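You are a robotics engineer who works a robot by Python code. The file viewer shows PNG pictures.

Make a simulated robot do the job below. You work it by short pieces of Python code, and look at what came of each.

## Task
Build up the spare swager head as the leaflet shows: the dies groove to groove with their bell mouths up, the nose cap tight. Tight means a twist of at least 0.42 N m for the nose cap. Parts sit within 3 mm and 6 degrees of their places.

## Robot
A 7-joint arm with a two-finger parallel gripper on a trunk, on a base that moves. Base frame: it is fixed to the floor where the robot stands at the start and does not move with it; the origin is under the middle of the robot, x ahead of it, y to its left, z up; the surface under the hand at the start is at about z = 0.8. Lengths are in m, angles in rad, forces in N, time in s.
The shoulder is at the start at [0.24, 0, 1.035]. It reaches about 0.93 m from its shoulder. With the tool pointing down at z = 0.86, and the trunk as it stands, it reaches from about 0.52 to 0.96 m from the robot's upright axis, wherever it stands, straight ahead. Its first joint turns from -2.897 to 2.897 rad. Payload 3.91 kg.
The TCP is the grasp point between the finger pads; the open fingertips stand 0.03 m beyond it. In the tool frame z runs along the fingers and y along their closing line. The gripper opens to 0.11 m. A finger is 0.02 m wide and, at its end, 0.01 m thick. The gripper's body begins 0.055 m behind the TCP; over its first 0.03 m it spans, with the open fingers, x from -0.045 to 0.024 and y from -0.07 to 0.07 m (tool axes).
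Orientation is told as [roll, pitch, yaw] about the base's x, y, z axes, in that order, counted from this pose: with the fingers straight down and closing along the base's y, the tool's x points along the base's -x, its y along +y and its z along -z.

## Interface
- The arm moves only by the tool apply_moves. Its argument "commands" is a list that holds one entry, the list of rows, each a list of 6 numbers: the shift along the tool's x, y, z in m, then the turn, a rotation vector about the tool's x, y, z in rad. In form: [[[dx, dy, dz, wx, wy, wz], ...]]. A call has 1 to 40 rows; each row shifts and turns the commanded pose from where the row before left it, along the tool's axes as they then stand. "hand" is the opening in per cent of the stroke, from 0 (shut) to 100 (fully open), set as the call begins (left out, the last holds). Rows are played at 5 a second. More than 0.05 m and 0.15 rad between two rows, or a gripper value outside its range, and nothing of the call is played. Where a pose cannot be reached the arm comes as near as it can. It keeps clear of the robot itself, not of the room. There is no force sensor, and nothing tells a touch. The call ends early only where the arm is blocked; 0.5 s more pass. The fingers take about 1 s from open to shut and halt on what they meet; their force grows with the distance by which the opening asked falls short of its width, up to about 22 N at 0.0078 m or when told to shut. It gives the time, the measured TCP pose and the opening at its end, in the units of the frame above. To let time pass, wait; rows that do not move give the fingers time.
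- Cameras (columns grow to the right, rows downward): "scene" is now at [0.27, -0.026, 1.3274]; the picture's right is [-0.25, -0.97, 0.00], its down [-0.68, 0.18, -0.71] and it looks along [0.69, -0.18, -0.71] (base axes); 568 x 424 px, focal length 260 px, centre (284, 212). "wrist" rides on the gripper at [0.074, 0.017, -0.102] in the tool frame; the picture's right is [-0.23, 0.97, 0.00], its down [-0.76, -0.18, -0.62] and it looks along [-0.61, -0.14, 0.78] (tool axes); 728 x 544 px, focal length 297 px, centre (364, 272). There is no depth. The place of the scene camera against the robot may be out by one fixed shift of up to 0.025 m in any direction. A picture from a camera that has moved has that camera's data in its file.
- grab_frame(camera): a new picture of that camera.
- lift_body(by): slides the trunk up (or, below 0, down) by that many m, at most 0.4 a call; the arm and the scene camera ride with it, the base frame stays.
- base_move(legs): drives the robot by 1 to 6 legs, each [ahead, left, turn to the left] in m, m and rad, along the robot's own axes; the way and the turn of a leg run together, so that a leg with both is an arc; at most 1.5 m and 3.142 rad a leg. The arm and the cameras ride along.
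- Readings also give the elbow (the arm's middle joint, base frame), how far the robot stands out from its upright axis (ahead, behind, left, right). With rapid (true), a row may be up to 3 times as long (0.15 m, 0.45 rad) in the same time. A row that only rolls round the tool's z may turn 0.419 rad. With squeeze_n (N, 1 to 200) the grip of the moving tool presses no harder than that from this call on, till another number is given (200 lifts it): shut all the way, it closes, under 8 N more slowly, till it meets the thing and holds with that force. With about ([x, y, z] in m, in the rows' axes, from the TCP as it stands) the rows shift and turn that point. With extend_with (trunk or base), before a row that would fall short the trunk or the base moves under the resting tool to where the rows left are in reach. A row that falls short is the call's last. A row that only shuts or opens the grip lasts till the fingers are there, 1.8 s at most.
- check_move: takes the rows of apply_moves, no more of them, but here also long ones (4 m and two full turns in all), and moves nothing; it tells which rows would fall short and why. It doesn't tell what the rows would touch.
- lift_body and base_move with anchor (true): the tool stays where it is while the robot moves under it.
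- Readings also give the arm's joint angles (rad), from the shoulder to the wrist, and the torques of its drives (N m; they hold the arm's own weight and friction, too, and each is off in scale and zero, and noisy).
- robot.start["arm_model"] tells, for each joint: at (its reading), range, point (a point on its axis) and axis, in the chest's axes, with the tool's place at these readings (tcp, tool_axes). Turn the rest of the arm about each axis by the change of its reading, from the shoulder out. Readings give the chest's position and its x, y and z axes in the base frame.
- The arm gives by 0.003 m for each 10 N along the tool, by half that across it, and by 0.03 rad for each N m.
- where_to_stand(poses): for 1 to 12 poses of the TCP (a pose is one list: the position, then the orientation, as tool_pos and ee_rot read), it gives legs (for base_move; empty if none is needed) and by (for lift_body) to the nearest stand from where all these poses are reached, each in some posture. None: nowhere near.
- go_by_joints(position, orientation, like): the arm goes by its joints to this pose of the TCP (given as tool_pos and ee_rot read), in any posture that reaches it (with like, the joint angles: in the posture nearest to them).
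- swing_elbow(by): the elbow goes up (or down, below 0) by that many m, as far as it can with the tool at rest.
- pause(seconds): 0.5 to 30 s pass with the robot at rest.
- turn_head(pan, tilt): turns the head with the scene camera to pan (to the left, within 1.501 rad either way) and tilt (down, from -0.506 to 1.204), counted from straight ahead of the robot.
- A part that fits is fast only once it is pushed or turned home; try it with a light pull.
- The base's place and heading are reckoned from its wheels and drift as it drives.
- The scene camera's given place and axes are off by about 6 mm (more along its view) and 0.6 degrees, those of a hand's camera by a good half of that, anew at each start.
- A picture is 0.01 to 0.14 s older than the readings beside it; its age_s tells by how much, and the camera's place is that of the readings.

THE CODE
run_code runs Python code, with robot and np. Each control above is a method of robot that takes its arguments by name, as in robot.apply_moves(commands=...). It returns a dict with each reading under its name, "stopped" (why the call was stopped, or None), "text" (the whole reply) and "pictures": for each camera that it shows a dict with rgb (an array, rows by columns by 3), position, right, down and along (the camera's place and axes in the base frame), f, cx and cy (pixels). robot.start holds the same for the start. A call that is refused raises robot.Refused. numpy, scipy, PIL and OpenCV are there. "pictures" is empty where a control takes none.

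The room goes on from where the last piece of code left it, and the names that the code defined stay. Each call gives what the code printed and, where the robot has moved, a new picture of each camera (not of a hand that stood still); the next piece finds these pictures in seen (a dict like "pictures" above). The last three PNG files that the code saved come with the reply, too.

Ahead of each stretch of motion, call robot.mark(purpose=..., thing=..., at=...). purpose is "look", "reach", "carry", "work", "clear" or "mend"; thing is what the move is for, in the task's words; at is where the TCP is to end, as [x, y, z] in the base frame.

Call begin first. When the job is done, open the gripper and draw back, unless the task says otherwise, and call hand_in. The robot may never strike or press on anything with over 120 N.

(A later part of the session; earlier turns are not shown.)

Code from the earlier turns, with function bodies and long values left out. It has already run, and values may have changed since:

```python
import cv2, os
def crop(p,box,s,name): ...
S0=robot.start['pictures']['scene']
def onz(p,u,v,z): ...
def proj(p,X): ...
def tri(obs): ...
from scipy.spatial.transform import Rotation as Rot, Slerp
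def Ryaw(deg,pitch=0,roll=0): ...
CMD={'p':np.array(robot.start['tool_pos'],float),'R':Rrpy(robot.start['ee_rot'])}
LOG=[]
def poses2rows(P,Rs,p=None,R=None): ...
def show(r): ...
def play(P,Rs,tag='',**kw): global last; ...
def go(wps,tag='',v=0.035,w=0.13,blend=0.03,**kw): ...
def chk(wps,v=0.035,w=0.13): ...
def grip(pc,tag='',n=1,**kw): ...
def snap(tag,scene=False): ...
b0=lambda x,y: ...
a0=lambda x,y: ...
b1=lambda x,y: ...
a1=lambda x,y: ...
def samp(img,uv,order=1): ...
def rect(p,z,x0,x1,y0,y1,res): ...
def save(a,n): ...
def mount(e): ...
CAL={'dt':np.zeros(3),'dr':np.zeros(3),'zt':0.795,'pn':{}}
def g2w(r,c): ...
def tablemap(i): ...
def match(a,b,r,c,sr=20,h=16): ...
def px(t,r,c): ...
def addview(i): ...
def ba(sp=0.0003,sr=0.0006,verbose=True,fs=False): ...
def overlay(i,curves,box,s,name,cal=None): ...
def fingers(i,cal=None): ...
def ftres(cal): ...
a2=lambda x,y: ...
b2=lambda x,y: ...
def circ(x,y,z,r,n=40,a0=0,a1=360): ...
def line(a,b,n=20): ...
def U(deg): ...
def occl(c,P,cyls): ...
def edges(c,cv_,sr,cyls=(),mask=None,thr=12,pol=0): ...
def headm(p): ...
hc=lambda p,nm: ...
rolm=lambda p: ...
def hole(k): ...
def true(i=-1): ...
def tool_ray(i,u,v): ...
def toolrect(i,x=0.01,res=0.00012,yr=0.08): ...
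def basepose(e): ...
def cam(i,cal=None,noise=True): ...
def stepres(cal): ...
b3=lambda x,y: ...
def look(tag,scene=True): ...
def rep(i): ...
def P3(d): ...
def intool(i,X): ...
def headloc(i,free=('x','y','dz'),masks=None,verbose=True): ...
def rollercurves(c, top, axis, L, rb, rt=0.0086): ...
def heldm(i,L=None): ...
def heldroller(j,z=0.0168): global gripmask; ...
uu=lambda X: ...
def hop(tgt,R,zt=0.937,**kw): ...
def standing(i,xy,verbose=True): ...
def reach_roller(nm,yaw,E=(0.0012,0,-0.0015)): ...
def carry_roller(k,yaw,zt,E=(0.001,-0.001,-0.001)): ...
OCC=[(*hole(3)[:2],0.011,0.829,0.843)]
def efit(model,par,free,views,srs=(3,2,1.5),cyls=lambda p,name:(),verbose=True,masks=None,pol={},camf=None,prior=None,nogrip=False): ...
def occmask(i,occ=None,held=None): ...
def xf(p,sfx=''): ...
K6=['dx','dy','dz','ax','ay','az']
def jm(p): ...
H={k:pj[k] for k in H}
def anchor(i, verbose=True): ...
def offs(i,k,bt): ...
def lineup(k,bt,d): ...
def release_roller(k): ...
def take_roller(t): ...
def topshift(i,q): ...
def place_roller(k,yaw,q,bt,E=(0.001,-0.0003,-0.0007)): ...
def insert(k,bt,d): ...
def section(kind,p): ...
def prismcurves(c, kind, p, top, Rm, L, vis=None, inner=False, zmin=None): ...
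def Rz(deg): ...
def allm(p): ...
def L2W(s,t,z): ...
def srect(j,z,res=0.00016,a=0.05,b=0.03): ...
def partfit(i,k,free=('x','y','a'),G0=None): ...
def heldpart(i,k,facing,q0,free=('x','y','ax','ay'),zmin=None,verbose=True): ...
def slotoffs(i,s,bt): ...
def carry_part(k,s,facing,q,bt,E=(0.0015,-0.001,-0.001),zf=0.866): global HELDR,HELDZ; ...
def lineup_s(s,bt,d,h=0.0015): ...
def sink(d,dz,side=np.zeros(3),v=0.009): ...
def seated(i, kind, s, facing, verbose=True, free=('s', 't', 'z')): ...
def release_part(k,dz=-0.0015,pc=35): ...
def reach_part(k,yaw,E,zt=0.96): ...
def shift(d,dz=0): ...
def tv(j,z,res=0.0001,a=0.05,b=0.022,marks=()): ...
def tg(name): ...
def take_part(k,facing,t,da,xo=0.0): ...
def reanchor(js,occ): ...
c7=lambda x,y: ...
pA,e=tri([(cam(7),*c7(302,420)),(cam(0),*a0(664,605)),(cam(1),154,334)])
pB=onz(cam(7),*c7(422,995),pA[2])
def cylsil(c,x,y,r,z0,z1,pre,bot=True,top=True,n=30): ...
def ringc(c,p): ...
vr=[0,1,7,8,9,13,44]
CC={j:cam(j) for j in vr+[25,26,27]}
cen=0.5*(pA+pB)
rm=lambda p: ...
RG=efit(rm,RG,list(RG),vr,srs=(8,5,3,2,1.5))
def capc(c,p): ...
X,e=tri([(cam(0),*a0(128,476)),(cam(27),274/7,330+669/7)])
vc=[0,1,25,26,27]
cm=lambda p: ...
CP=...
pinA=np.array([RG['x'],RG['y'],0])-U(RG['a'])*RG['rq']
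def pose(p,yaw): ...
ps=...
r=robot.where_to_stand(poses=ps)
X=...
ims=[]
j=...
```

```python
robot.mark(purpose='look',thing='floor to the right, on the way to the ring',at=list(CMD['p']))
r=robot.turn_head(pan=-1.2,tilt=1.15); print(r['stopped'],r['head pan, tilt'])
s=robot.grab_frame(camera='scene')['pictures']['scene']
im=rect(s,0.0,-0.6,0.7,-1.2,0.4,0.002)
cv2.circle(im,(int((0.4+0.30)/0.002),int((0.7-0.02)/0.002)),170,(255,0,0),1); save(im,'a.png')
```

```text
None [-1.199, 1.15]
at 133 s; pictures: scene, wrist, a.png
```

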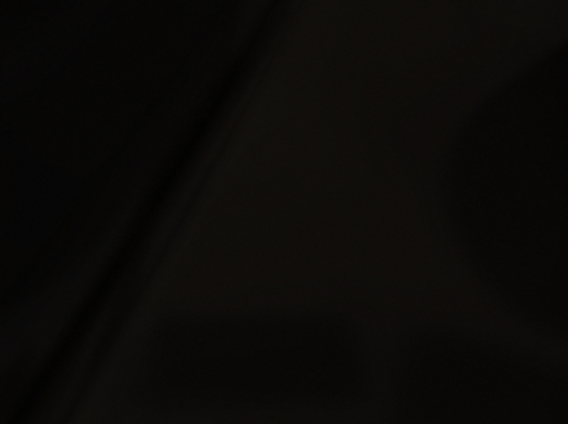

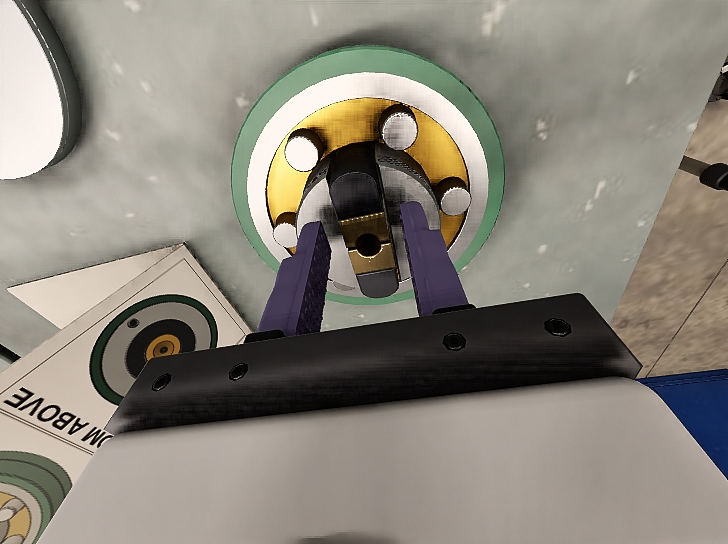

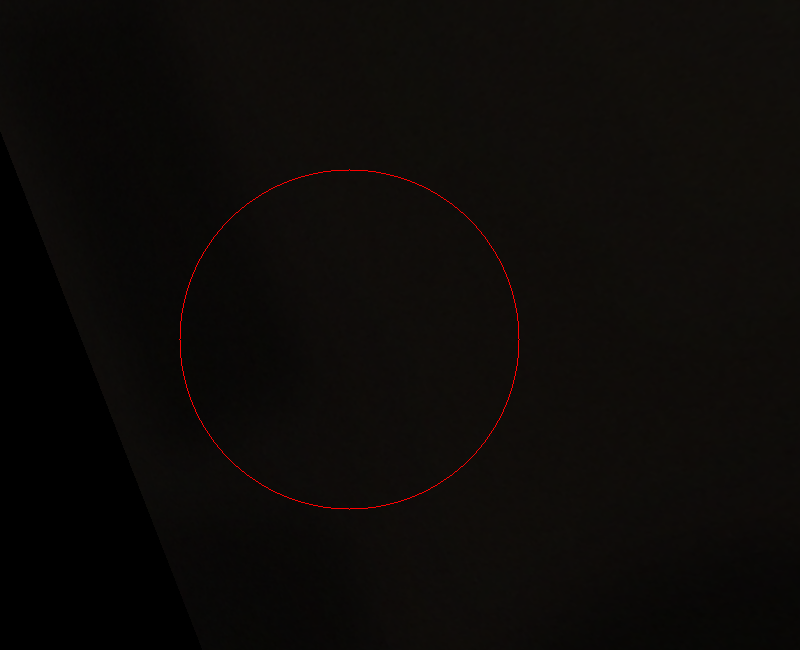

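```python
r=robot.turn_head(pan=-1.0,tilt=0.78); print(r['stopped'],r['head pan, tilt'])
s=robot.grab_frame(camera='scene')['pictures']['scene']
im=rect(s,0.0,-0.6,0.7,-1.2,0.4,0.002)
cv2.circle(im,(int((0.4+0.30)/0.002),int((0.7-0.02)/0.002)),170,(255,0,0),1); save(im,'a.png')
```

```text
None [-1.0, 0.778]
at 134 s; pictures: scene, wrist, a.png
```

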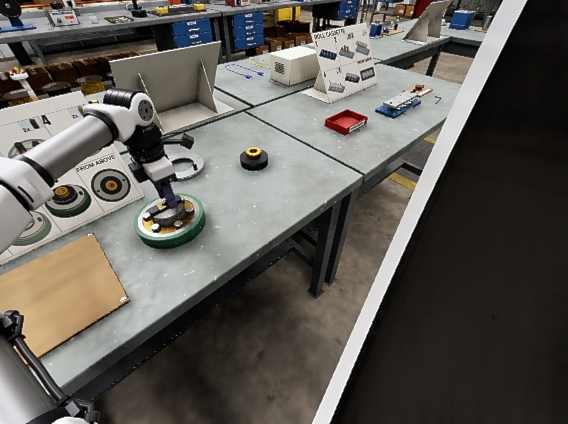

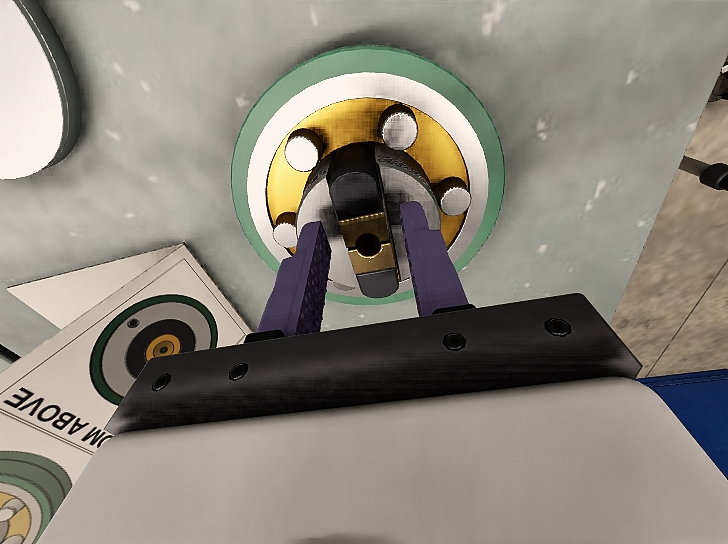

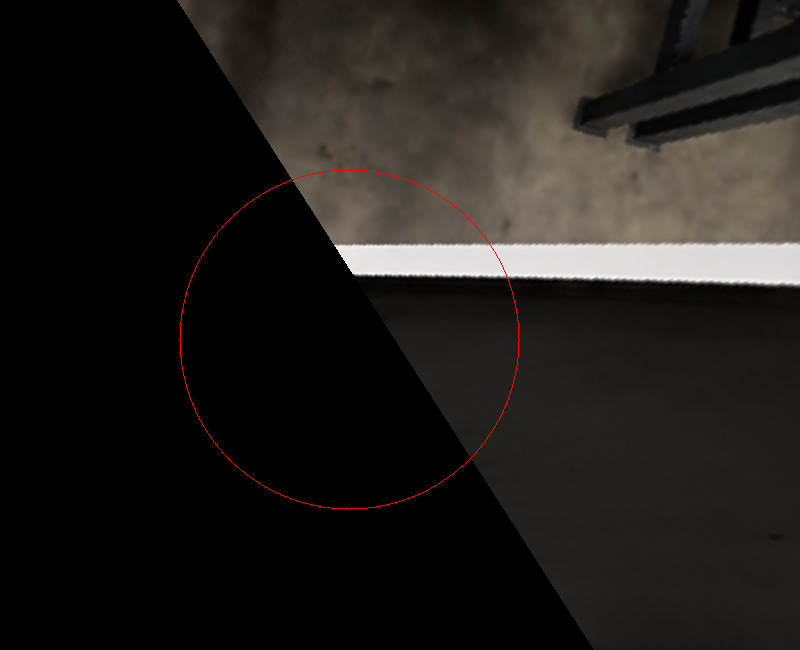

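```python
robot.mark(purpose='reach',thing='ring',at=[pinA[0],pinA[1],0.847])
B=np.array([0.02,-0.30,0])
a=CMD['p']
go([((a[0],a[1],0.95),CMD['R']),((pinA[0]-B[0],pinA[1]-B[1],0.95),Ryaw(RG['a']+90))],blend=0.022,hand=26)
robot.turn_head(pan=-0.255,tilt=0.784)
before=last
r=robot.base_move(legs=[[float(B[0]),float(B[1]),0.0]]); print(r['text'])
b0_=np.array(before['robot x, y, heading']);b1_=np.array(r['robot x, y, heading'])
Q=Rz(np.degrees(b1_[2]-b0_[2])); CMD['p']=Q@(CMD['p']-[*b0_[:2],0])+[*b1_[:2],0]; CMD['R']=Q@CMD['R']
last=r; show(r); i=look('after drive')
overlay(i,list(ringc(cam(i),RG).values())+list(headm(H).values()),(0,0,728,450),1.8,'a.png');
```

```text
t 136.5 pos [0.8323, -0.2254, 0.9506] rot [ 0.    0.29 95.51] w 0.0289 stop None | err mm [ 0.8 -1.2  0.6] deg [-0.29 -0.03  0.02]
   q [-0.22, 1.794, 1.562, 1.14, 1.368, 1.667, 0.543] tq [-0.48, 19.13, -9.29, -1.11, 0.07, -0.03, -0.02] elbow [0.591, 0.0387, 1.1097]
time_s: 141.0
tool_pos: [0.8512, -0.5318, 0.9505]
ee_rot: [-0.002, 0.006, 1.662]
grip_width: 0.0289
joint angles: [-0.222, 1.796, 1.562, 1.143, 1.368, 1.667, 0.543]
joint torques: [0.07, 18.95, -9.42, -1.11, 0.0, -0.11, 0.05]
elbow: [0.6119, -0.2652, 1.1118]
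trunk travel left (down, up): [-0.547, 0.135]
robot x, y, heading: [0.0207, -0.3069, -0.005]
stands out: [0.889, 0.34, 0.34, 0.34]
chest position: [0.1606, -0.3071, 1.0316]
chest axes: [[1.0, -0.0021, 0.0001], [0.0021, 1.0, -0.0003], [-0.0001, 0.0003, 1.0]]
head pan, tilt: [-0.253, 0.784]
t 141.0 pos [0.8512, -0.5318, 0.9505] rot [-0.11  0.34 95.23] w 0.0289 stop None | err mm [0.4 4.5 0.5] deg [-0.33 -0.15  0.07]
   q [-0.222, 1.796, 1.562, 1.143, 1.368, 1.667, 0.543] tq [0.07, 18.95, -9.42, -1.11, 0.0, -0.11, 0.05] elbow [0.6119, -0.2652, 1.1118]
at 141 s; pictures: scene, wrist, a.png
```

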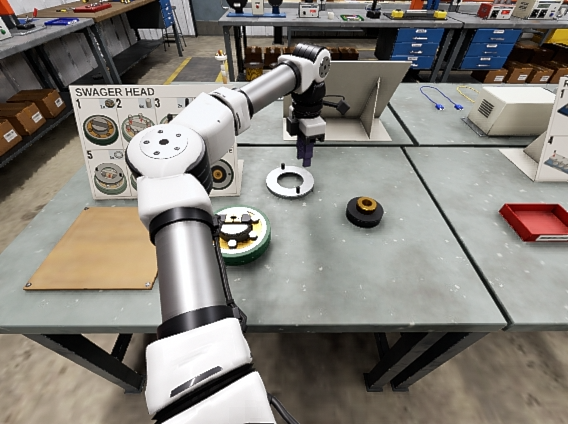

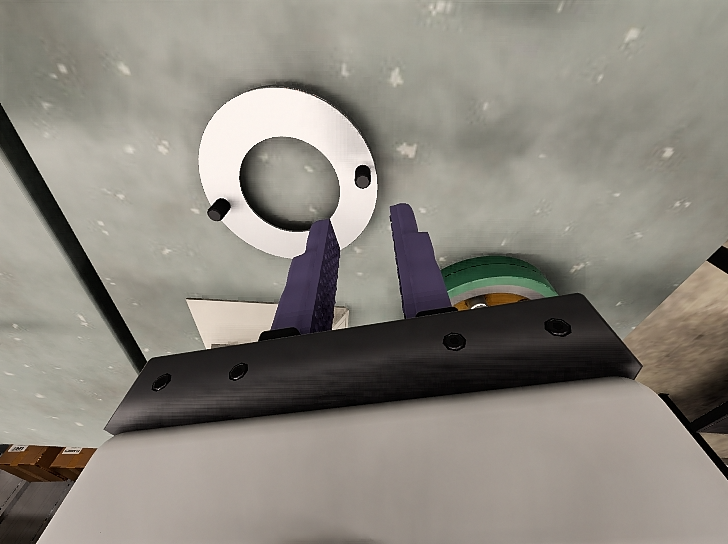

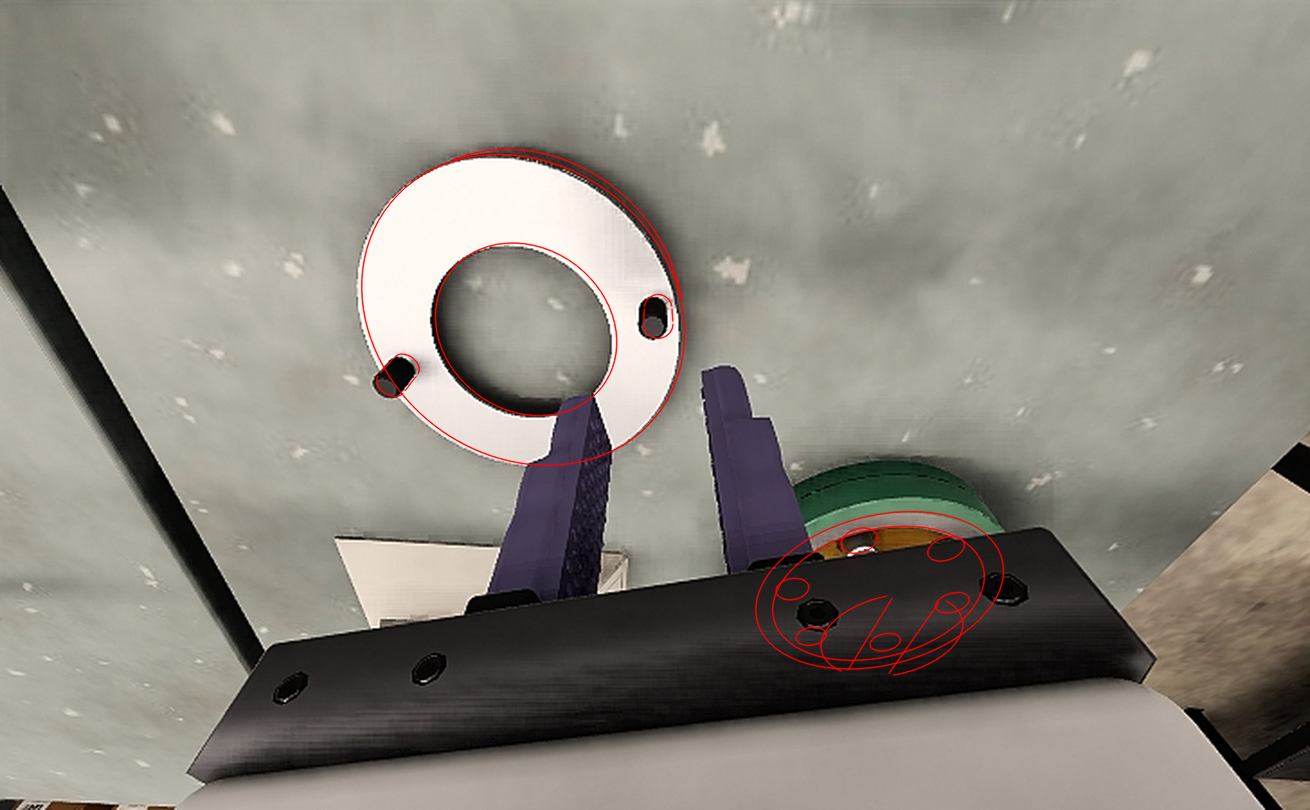

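```python
i=len(LOG)-1; c=cam(i)
CMD['p']=c['p']-np.array([0.0008,-0.0008,0.0004]); LOG[i]['cmd']=CMD['p'].copy()
old=dict(RG)
RG2=efit(lambda p:ringc(c,p),RG,['x','y','a','ro','ri','rq','rp','hp'],[i],srs=(5,3,2,1.5))
RG=efit(lambda p:ringc(c,p),{**RG,'x':RG2['x'],'y':RG2['y'],'a':RG2['a'],'rp':0.006},['x','y','a','z'],[i],srs=(3,2,1.5),prior={'z':0.0006})
drift=np.array([RG['x']-old['x'],RG['y']-old['y']]); print('drift',drift,RG['a']-old['a'])
RG['z']=0.812
H_old=dict(H)
for D in(H,CP): D['x']+=drift[0]; D['y']+=drift[1]
OCC[:]=[(o[0]+drift[0],o[1]+drift[1],*o[2:]) for o in OCC]
pinA=np.array([RG['x'],RG['y'],0])-U(RG['a'])*RG['rq']
tgt=pinA+[0,0,0.812+0.033+0.0025]
go([(tgt+[0,0,0.05]-[0.0008,-0.0008,0],Ryaw(RG['a']+90)),(tgt-[0.0008,-0.0008,-0.0005],Ryaw(RG['a']+90))])
i=look('at pin'); c=cam(i)
R2=efit(lambda p:ringc(c,p),RG,['x','y','a','z'],[i],srs=(5,3,2,1.5),prior={'z':0.001})
t=intool(i,np.array([R2['x'],R2['y'],R2['z']])-U(R2['a'])*R2['rq']); print('pin foot in tool',t)
overlay(i,list(ringc(c,R2).values()),(120,100,480,380),3.5,'a.png');
```

```text
{'x': 0.9167, 'y': -0.5174, 'a': 5.6802, 'ro': 0.0738, 'ri': 0.042, 'rq': 0.0632, 'rp': 0.0063, 'hp': 0.0179} n 236 med 0.1
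{'x': 0.9167, 'y': -0.5174, 'a': 5.6871, 'z': 0.8118} n 237 med 0.12
drift [0.0025 0.0008] 0.19176733445683158
t 142.4 pos [0.8564, -0.5243, 0.849] rot [ 0.    0.23 95.8 ] w 0.0289 stop None | err mm [ 3.2 -1.5  1. ] deg [-0.23 -0.02  0.11]
   q [-0.255, 1.665, 1.649, 1.204, 1.452, 1.529, 0.524] tq [-0.37, 18.9, -9.71, -0.74, 0.09, -0.12, -0.02] elbow [0.6148, -0.256, 1.064]
{'x': 0.9169, 'y': -0.5182, 'a': 5.8565, 'z': 0.811} n 216 med 0.27
pin foot in tool [-0.0003  0.0024  0.0378]
at 142 s; pictures: scene, wrist, a.png
```

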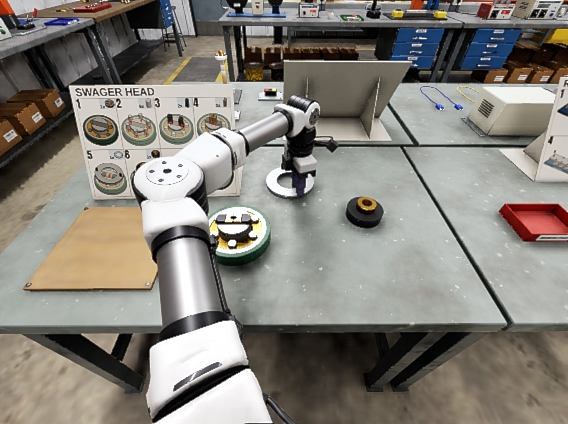

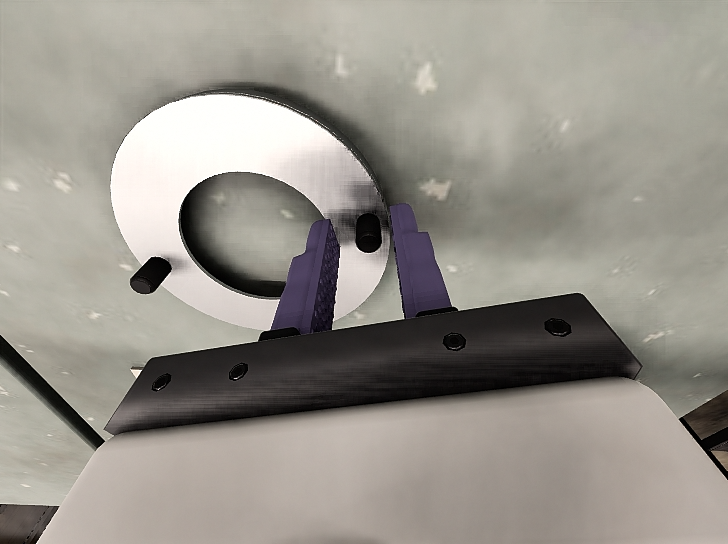

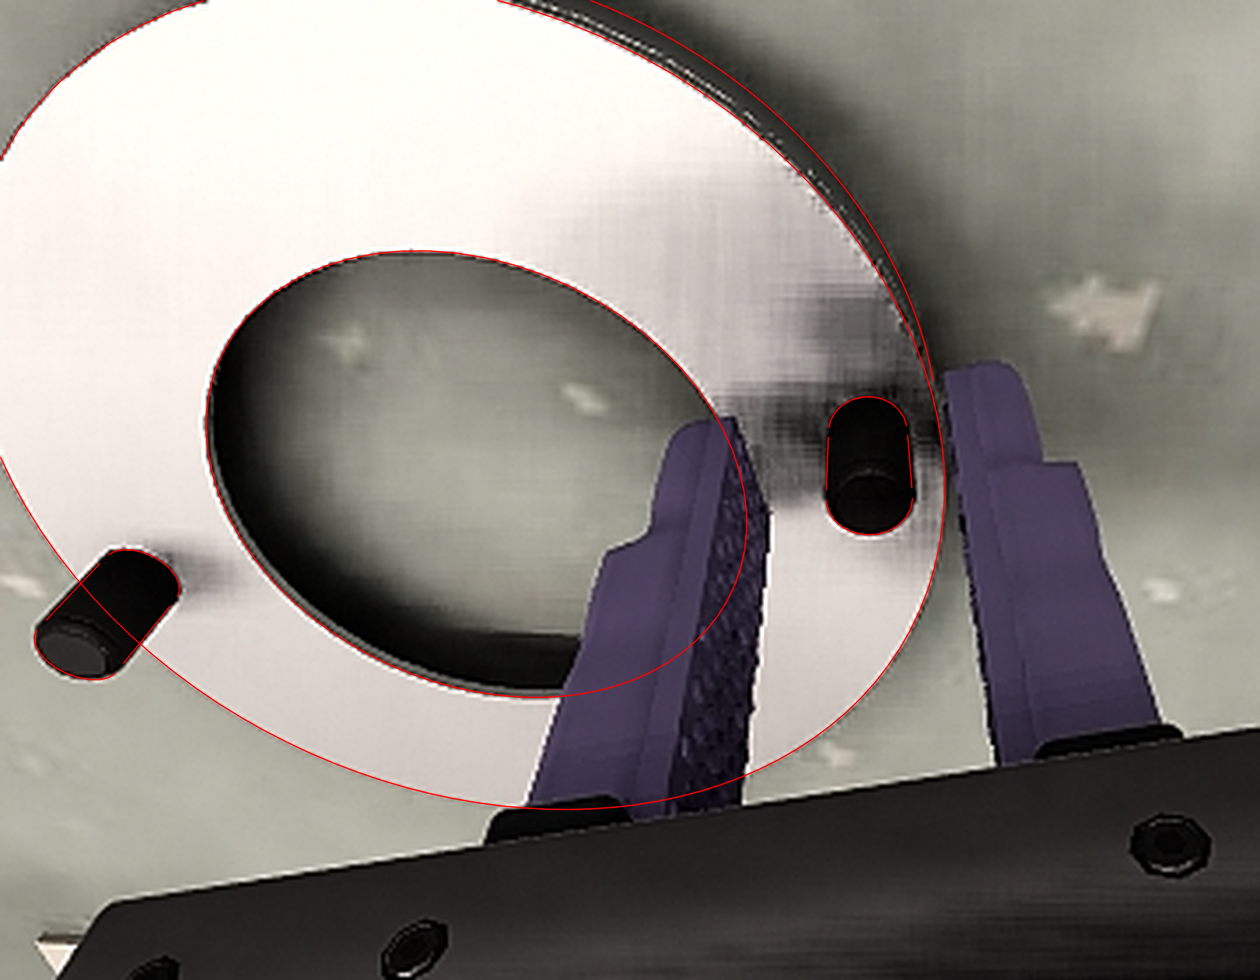

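```python
d=CMD['R']@np.array([t[0],t[1]-0.0002,t[2]-0.0340])
r=play([CMD['p']+d]*5,[CMD['R']]*5,hand=5,squeeze_n=7)
if r['grip_width']>0.0135: r=grip(4)
def ringpose(i,q0,verbose=True,free=('x','y','z','ax','ay','az')):
    # ring's top centre and attitude in the tool frame
    c=cam(i)
    def T(q):
        Rm=Rot.from_rotvec(np.radians([q['ax'],q['ay'],0])).as_matrix()@Rz(q['az'])@np.array([[0,1,0],[1,0,0],[0,0,-1.]])
        return c['p']+c['R']@np.array([q['x'],q['y'],q['z']]),c['R']@Rm
    def m(q):
        o,Rm=T(q); cl={'position':Rm.T@(c['position']-o)}
        cv=ringc(cl,{**RG,'x':0,'y':0,'z':0,'a':0}); cv.pop('kb',None)
        return {k:v@Rm.T+o for k,v in cv.items() if not k.startswith('p1')}
    q=efit(m,q0,list(free),[i],srs=(12,8,5,3,2,1.5),verbose=verbose); return q,T(q),m(q)
i=look('held pin'); Q0={'x':0,'y':-0.063,'z':0.034,'ax':0,'ay':0,'az':0}
q,(o,Rm),cv=ringpose(i,Q0)
overlay(i,list(cv.values()),(80,60,480,380),3,'a.png');
if 0.0105<r['grip_width']<0.0135:
    robot.mark(purpose='carry',thing='ring',at=list(L2W(-0.063,0,0.882)))
    play([CMD['p']]*2+[CMD['p']+[0,0,z] for z in(0.004,0.012,0.022,0.03)],[CMD['R']]*6,hand=0,squeeze_n=200)
    i=look('lifted ring'); q,(o,Rm),cv=ringpose(i,q)
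    overlay(i,list(cv.values()),(80,60,480,380),3,'b.png')
```

```text
t 143.8 pos [0.8525, -0.5237, 0.8445] rot [-0.17  0.06 95.8 ] w 0.0146 stop None | err mm [ 1.5 -0.9  0.3] deg [-0.04 -0.18  0.11]
   q [-0.26, 1.663, 1.653, 1.225, 1.459, 1.522, 0.51] tq [0.26, 18.06, -8.55, -0.64, 0.12, 0.01, 0.02] elbow [0.6159, -0.2509, 1.0643]
t 144.2 pos [0.8526, -0.5236, 0.8445] rot [-0.17  0.06 95.8 ] w 0.0125 stop None | err mm [ 1.6 -0.8  0.3] deg [-0.04 -0.18  0.11]
   q [-0.26, 1.663, 1.653, 1.223, 1.457, 1.522, 0.51] tq [0.23, 17.55, -8.73, -0.87, -0.04, 0.09, 0.06] elbow [0.6159, -0.2509, 1.0643]
{'x': -0.0001, 'y': -0.063, 'z': 0.0333, 'ax': -0.1767, 'ay': -0.2451, 'az': -0.0048} n 151 med 0.25
t 146.1 pos [0.8534, -0.5239, 0.8756] rot [-0.06  0.06 95.86] w 0.0125 stop None | err mm [ 2.4 -1.1  1.4] deg [-0.05 -0.06  0.17]
   q [-0.262, 1.702, 1.627, 1.22, 1.429, 1.562, 0.513] tq [-0.02, 20.22, -10.77, -1.13, 0.1, -0.11, 0.01] elbow [0.6156, -0.2478, 1.0751]
{'x': -0.0002, 'y': -0.0631, 'z': 0.0334, 'ax': -0.1741, 'ay': -0.2851, 'az': -0.0037} n 151 med 0.26
at 146 s; pictures: scene, wrist, a.png, b.png
```

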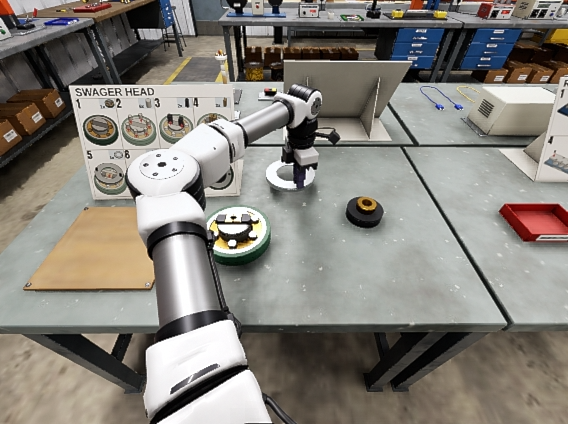

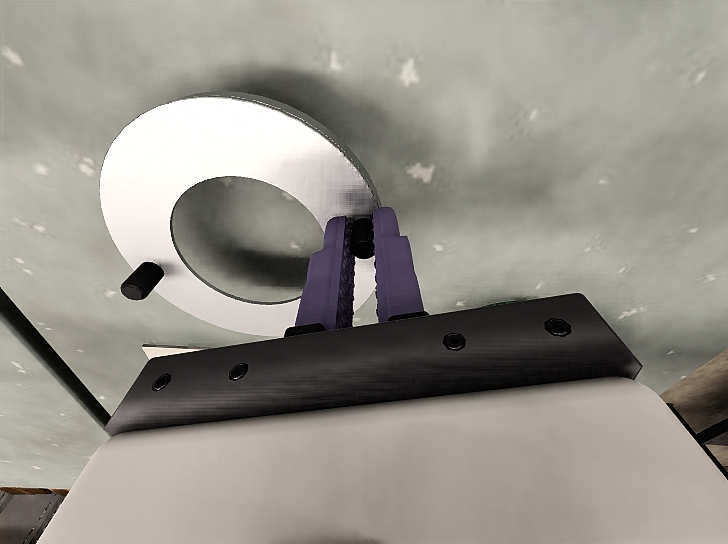

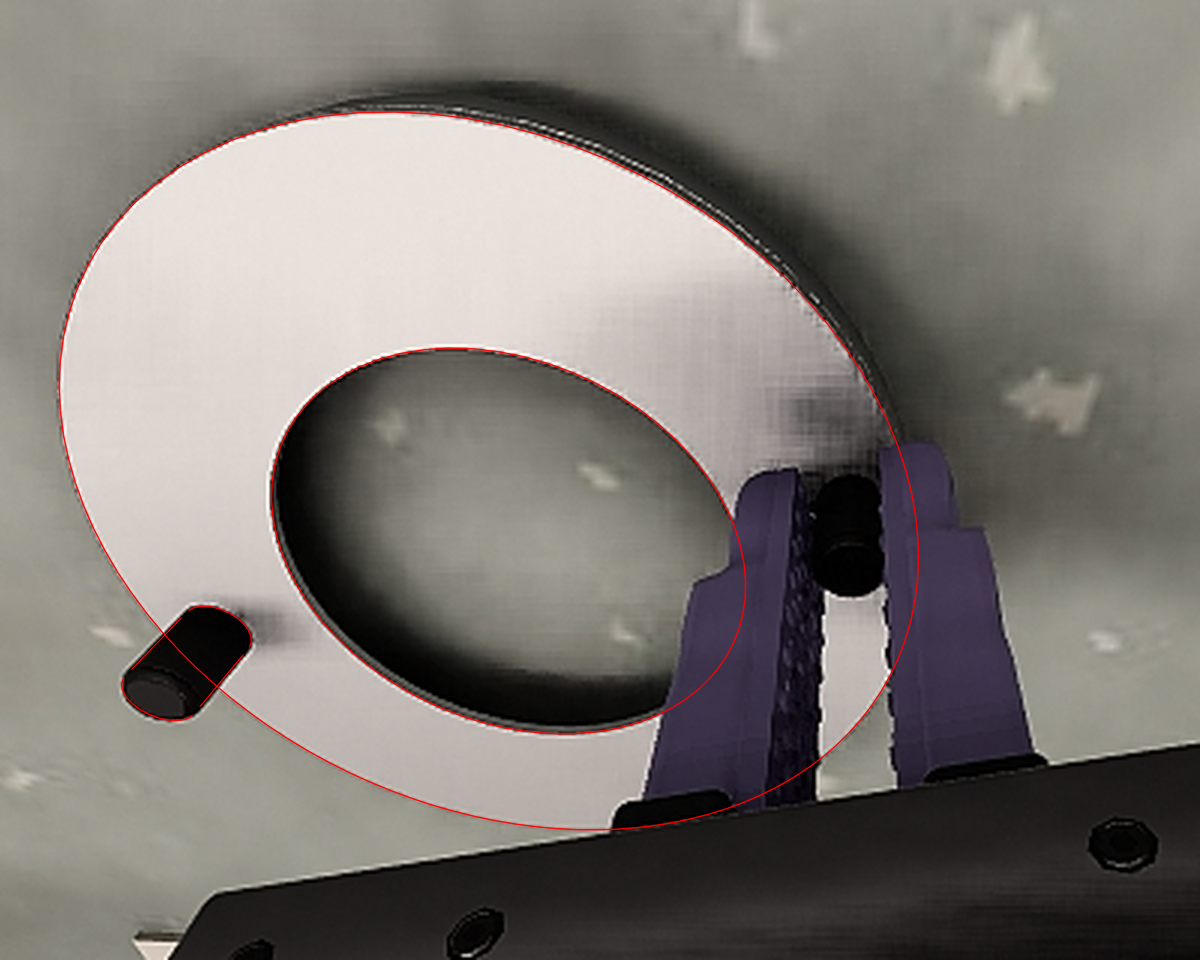

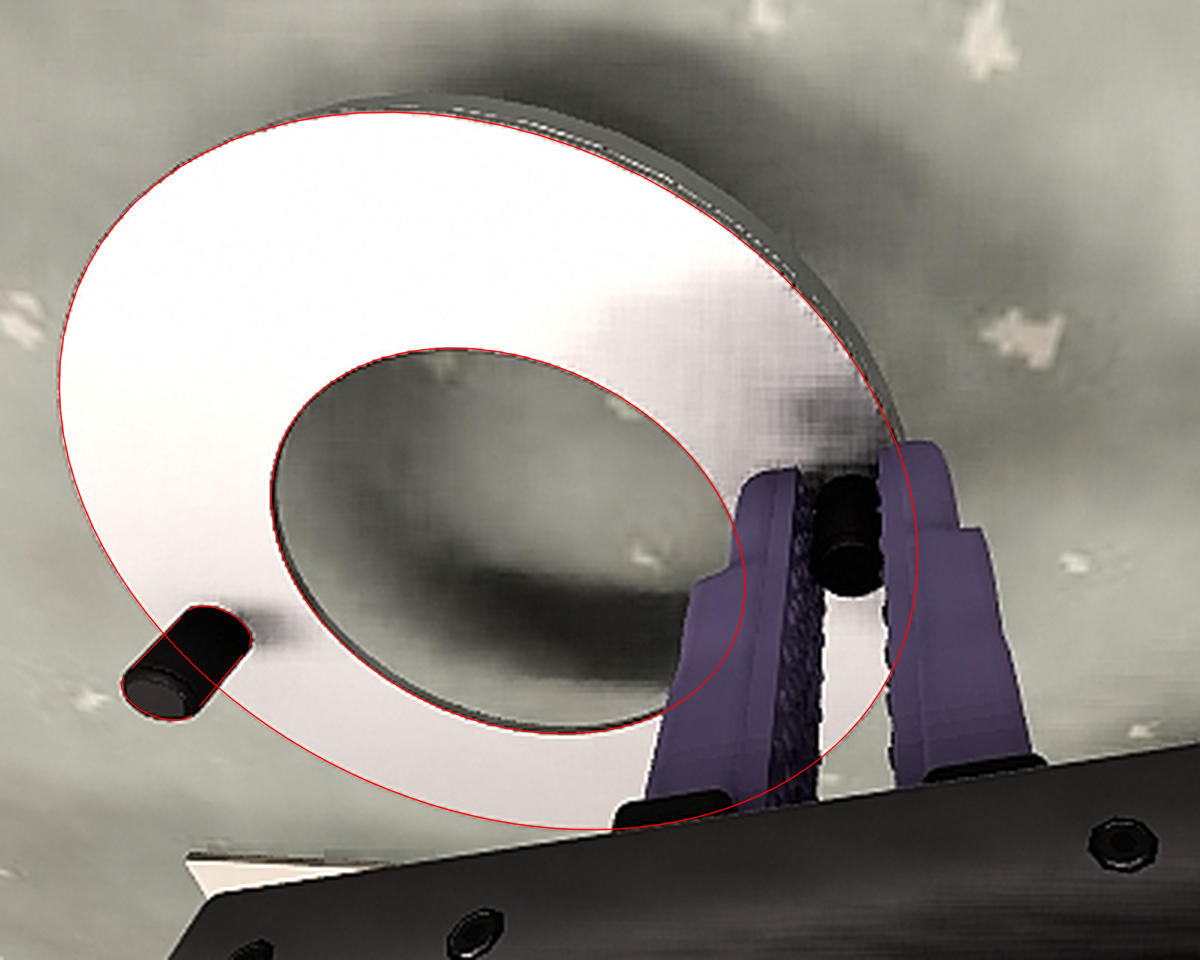

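```python
vs_=[7,8,13,25,38,44]
def outer(c,p): return {'kb':cylsil(c,p['x'],p['y'],p['R'],p['zt'],0.83,'k',top=False,n=60)['kb']} if np.hypot(*(c['position'][:2]-[p['x'],p['y']]))>p['R']+0.003 else {}
def outer2(c,p):
    d=c['position'][:2]-[p['x'],p['y']]; a=np.degrees(np.arctan2(d[1],d[0])); D=np.linalg.norm(d); al=np.degrees(np.arccos(min(1,p['R']/D)))
    o={'gt':circ(p['x'],p['y'],p['ze'],p['R'],100,a+al+8,a+360-al-8)}
    if al>10: o['gb']=circ(p['x'],p['y'],p['zt'],p['R'],40,a-al*0.9,a+al*0.9)
    return o
CC={j:cam(j) for j in vs_}
OU=efit(lambda p:{k+'@%d'%j:v for j in vs_ for k,v in outer2(CC[j],p).items()},{**H_old,'R':0.085,'ze':0.831,'zt':0.797},['R','ze','zt'],vs_,cyls=hc)
for k in('R','ze','zt'): H[k]=OU[k]
RT=Ryaw(H['as']+90); ringc_t=np.array([q['x'],q['y'],q['z']])
tgt=L2W(0,0,0.884)-RT@ringc_t; a=CMD['p']
wp=[((a[0],a[1],0.938),CMD['R']),((tgt[0],tgt[1],0.938),RT),(tgt-[0,0,-0.001],RT)]
print(chk(wp))
go(wp,blend=0.025,v=0.03,w=0.12)
i=look('ring over'); q,(o,Rm),cv=ringpose(i,q)
overlay(i,list(cv.values())+list(headm(H).values())+list(outer2(cam(i),H).values()),(80,50,480,370),3.2,'a.png');
```

```text
{'R': 0.0848, 'ze': 0.8322, 'zt': 0.7979} n 401 med 0.12
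every row is in reach
t 149.5 pos [0.7263, -0.3909, 0.9185] rot [  0.23   0.06 165.64] w 0.0125 stop None | err mm [ 1.2 -1.7  0.1] deg [-0.24  0.    0.27]
   q [-0.791, 1.883, 1.559, 1.883, 1.267, 1.484, -0.833] tq [0.03, 14.32, -11.09, -2.31, 0.18, -0.03, 0.09] elbow [0.5296, -0.0874, 1.1421]
{'x': -0.0001, 'y': -0.0631, 'z': 0.0334, 'ax': -0.0807, 'ay': -0.3843, 'az': 0.1647} n 143 med 0.27
at 150 s; pictures: scene, wrist, a.png
```

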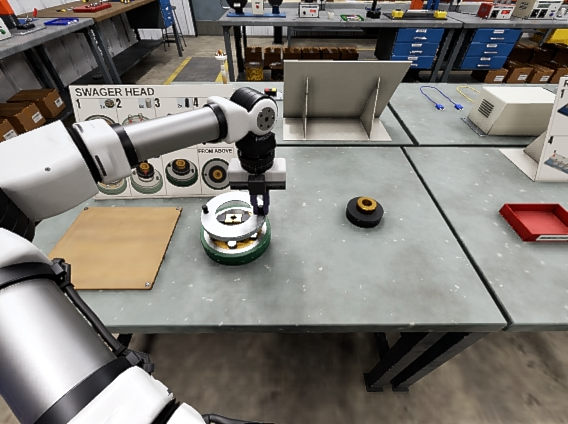

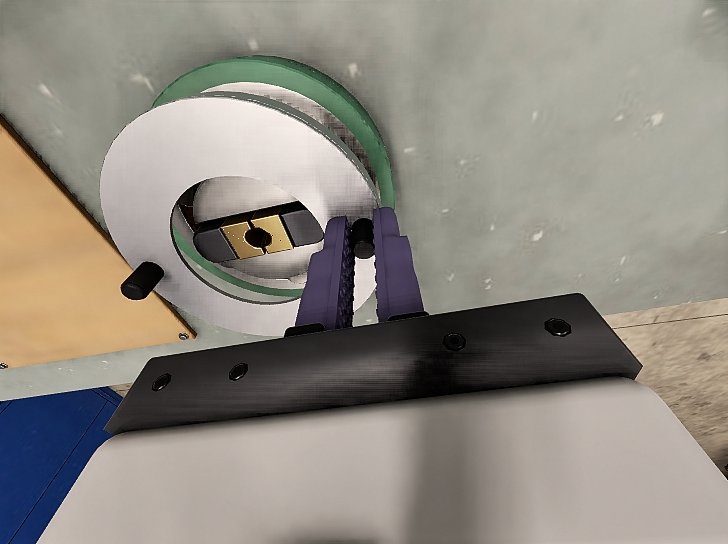

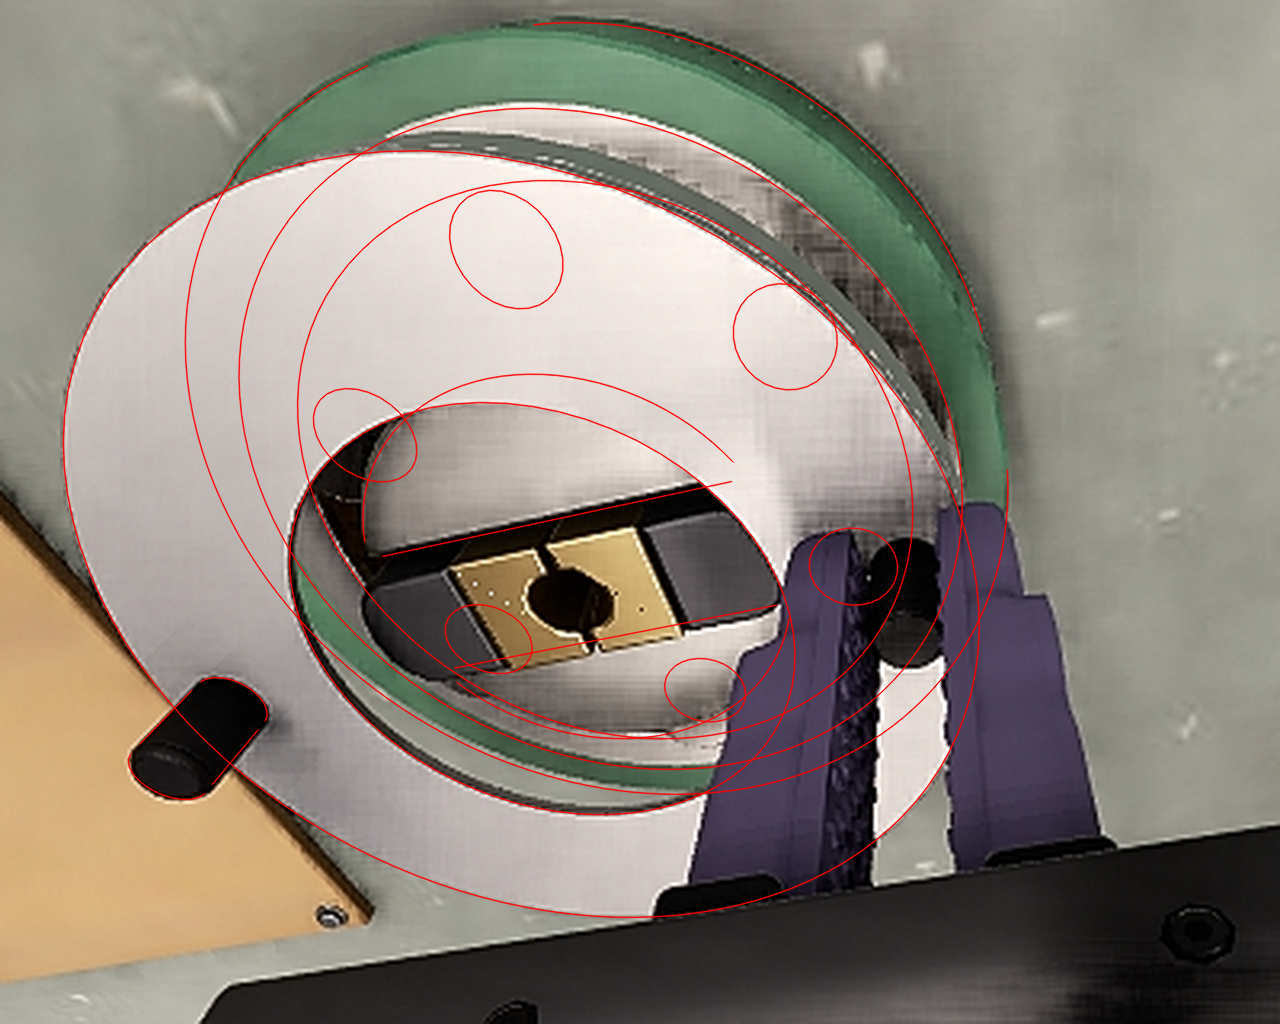

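```python
def polymask(c,P):
    mk=np.zeros((544,728),np.uint8); cv2.fillPoly(mk,[np.round(proj(c,P)*8-4).astype(np.int32)],1,shift=3); return mk>0
def hull(c,P):
    mk=np.zeros((544,728),np.uint8); cv2.fillConvexPoly(mk,cv2.convexHull(proj(c,P).astype(np.int32)),1); return mk>0
def ringmask(i,o,Rm):
    c=cam(i); f=lambda X:X@Rm.T+o
    m=hull(c,f(np.vstack([circ(0,0,z,0.0755,60) for z in(0,-0.015)])))&~(polymask(c,f(circ(0,0,0,0.0405,60)))&polymask(c,f(circ(0,0,-0.004,0.0405,60))))
    for sg in(-1,1): m|=hull(c,f(np.vstack([circ(sg*0.063,0,z,0.0075) for z in(0,0.02)])))
    return m
def anchor2(i,mask,names=('g','w','s-1','s1','t-1','t1','gt','gb'),extra=None):
    CAL['pn'].pop(i,None); c=cam(i); b={**headm(H),**outer2(c,H)}; b={k:v for k,v in b.items() if k in names}
    if extra: b.update(extra)
    mask=mask|hull(c,np.array([L2W(s,t,z) for s in(-0.0415,0.0415) for t in(-0.0125,0.0125) for z in(0.865,0.871)]))
    m=lambda p:{k:xf(p)(v) for k,v in b.items()}
    p=efit(m,{**H,**{k:0. for k in K6}},K6,[i],srs=(5,3,2,1.5),cyls=hc,masks={i:mask},prior={k:(0.002 if k[0]=='d' else 0.06) for k in K6},verbose=False)
    Q=Rot.from_rotvec(np.radians([p['ax'],p['ay'],p['az']])); C=np.array([H['x'],H['y'],0.835]); t=np.array([p['dx'],p['dy'],p['dz']])
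    CAL['pn'][i]=np.concatenate([Q.inv().apply(c['p']-t-C)+C-c['p'],Q.inv().as_rotvec()]); c=cam(i)
    print('anchor',{o[1]:len(o[3]) for o in efit.ob},'corr',(CAL['pn'][i]*1000).round(1),'tool',c['p'],'tool-cmd',((c['p']-LOG[i]['cmd'])*1000).round(1)); return c
def ringoffs(i,q):
    q,(o,Rm),cv=ringpose(i,q); c=anchor2(i,ringmask(i,o,Rm)); q,(o,Rm),cv=ringpose(i,q,False)
    d=L2W(0,0,0.8478)-o; print('seat - ring mm',(d*1000).round(2),'tilt deg',np.degrees(Rm[:2,2]).round(2),'pin line off',round((np.degrees(np.arctan2(Rm[1,0],Rm[0,0]))-H['as']+90)%180-90,2))
    overlay(i,list(cv.values())+[v for k,v in headm(H).items() if k[0] in 'gst']+list(outer2(c,H).values()),(80,50,480,370),3,'a.png'); return q,d
q,d=ringoffs(i,q)
go([(CMD['p']+[d[0],d[1],-0.001],CMD['R']),(CMD['p']+d+[0,0,0.0275],CMD['R'])],v=0.012)
i=look('ring over 2'); q,d=ringoffs(i,q)
```

```text
{'x': -0.0001, 'y': -0.0631, 'z': 0.0334, 'ax': -0.084, 'ay': -0.3929, 'az': 0.1594} n 143 med 0.27
anchor {'g': 38, 'w': 3, 's-1': 26, 't-1': 6, 't1': 17, 'gt': 31, 'gb': 38} corr [-0.6  0.3  0.9  0.9  0.5 -0.1] tool [ 0.7264 -0.3912  0.9195] tool-cmd [ 1.3 -2.   1.2]
seat - ring mm [ -1.07   2.13 -38.21] tilt deg [0.43 0.15] pin line off 0.13
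t 150.6 pos [0.7243, -0.3897, 0.9068] rot [  0.23   0.06 165.53] w 0.0125 stop None | err mm [ 0.3 -2.6 -0.9] deg [-0.24  0.    0.16]
   q [-0.798, 1.871, 1.576, 1.899, 1.286, 1.466, -0.838] tq [-0.24, 14.52, -10.99, -2.58, 0.07, 0.11, 0.11] elbow [0.5266, -0.087, 1.1403]
{'x': -0.0001, 'y': -0.063, 'z': 0.0332, 'ax': -0.2045, 'ay': -0.4636, 'az': 0.045} n 139 med 0.26
anchor {'g': 43, 's-1': 27, 't-1': 10, 't1': 12, 'gt': 14, 'gb': 37} corr [ 0.2  0.3 -0.8  0.3  0.4 -0.3] tool [ 0.7243 -0.3896  0.9064] tool-cmd [ 0.3 -2.5 -1.2]
seat - ring mm [  0.88   0.61 -25.22] tilt deg [0.5  0.27] pin line off 0.08
at 151 s; pictures: scene, wrist, a.png
```

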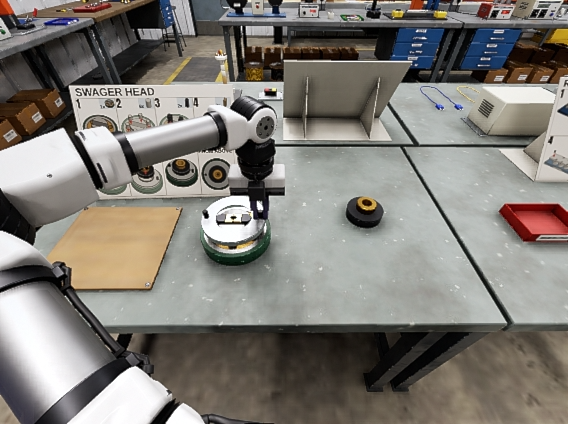

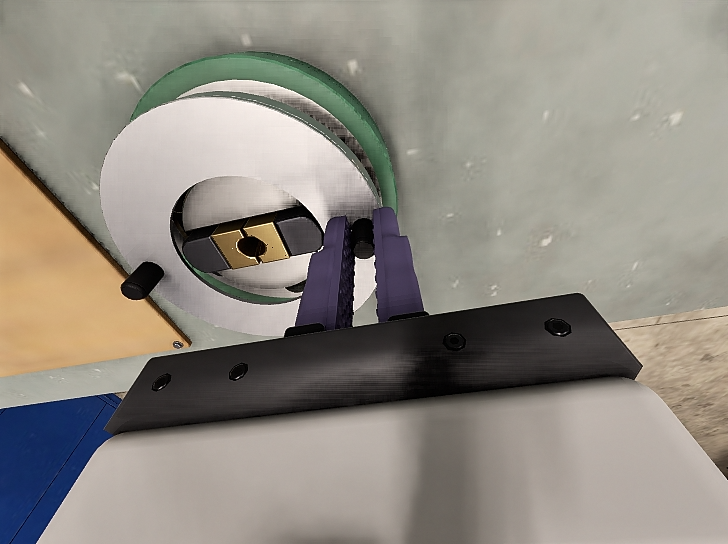

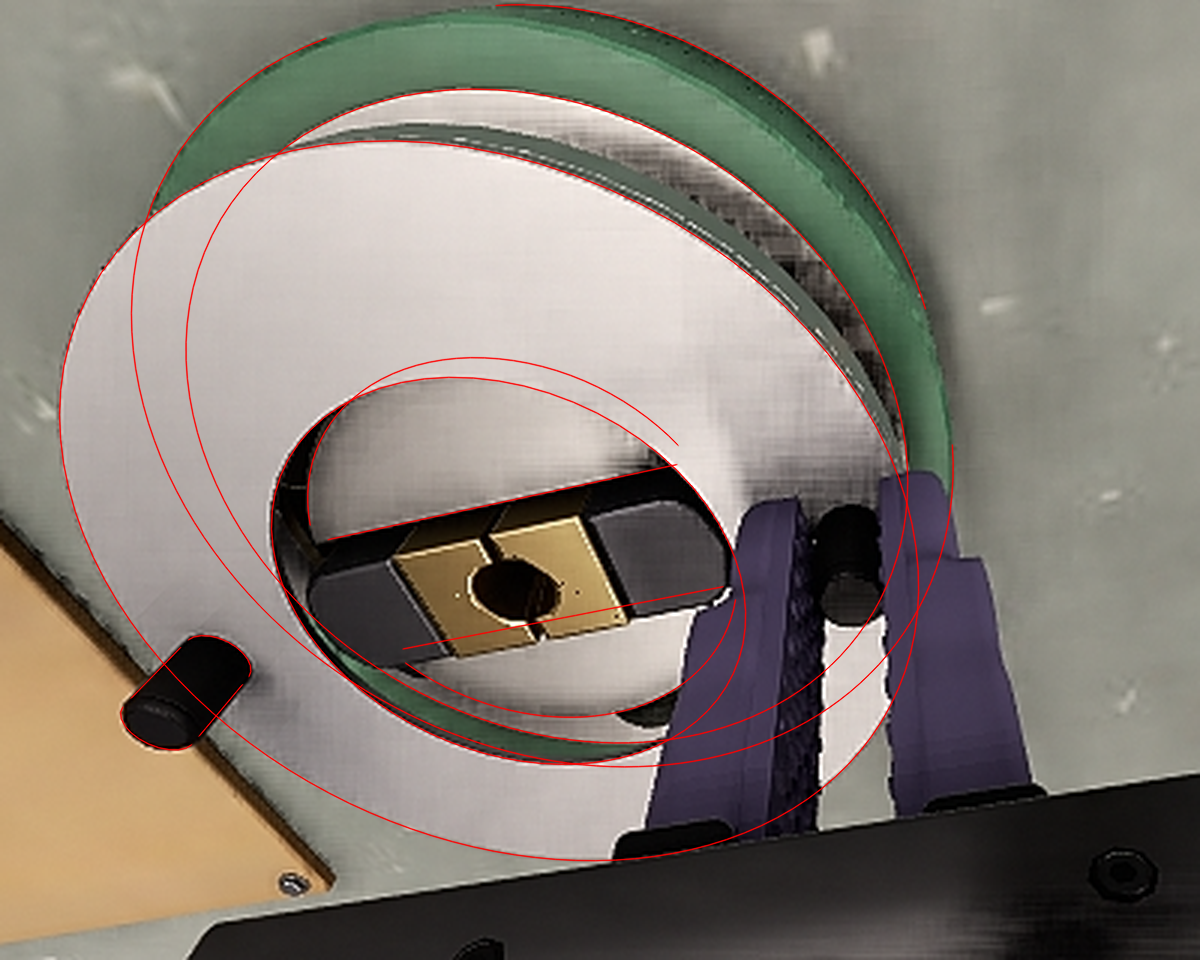

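```python
a=CMD['p']+[d[0],d[1],0]
play([a,a+[0,0,-0.001],a+[0,0,-0.004],a+[0,0,-0.0075]],[CMD['R']]*4)
i=look('ring 3'); q,d=ringoffs(i,q)
```

```text
t 151.8 pos [0.7247, -0.389, 0.8988] rot [  0.23   0.06 165.53] w 0.0125 stop None | err mm [-0.2 -2.5 -1.4] deg [-0.24  0.    0.16]
   q [-0.796, 1.862, 1.59, 1.901, 1.3, 1.456, -0.838] tq [-0.29, 14.94, -11.09, -2.44, 0.16, 0.03, -0.03] elbow [0.5276, -0.0883, 1.1347]
{'x': -0.0, 'y': -0.0629, 'z': 0.0331, 'ax': -0.2677, 'ay': -0.3141, 'az': 0.0221} n 137 med 0.26
anchor {'g': 25, 's-1': 29, 't-1': 18, 't1': 18, 'gt': 13, 'gb': 36} corr [ 0.7  1.5 -0.7  0.5  0.7 -0.3] tool [ 0.726  -0.3883  0.8985] tool-cmd [ 1.1 -1.8 -1.7]
seat - ring mm [ -0.8   -0.58 -17.38] tilt deg [0.36 0.36] pin line off 0.11
at 152 s; pictures: scene, wrist, a.png
```

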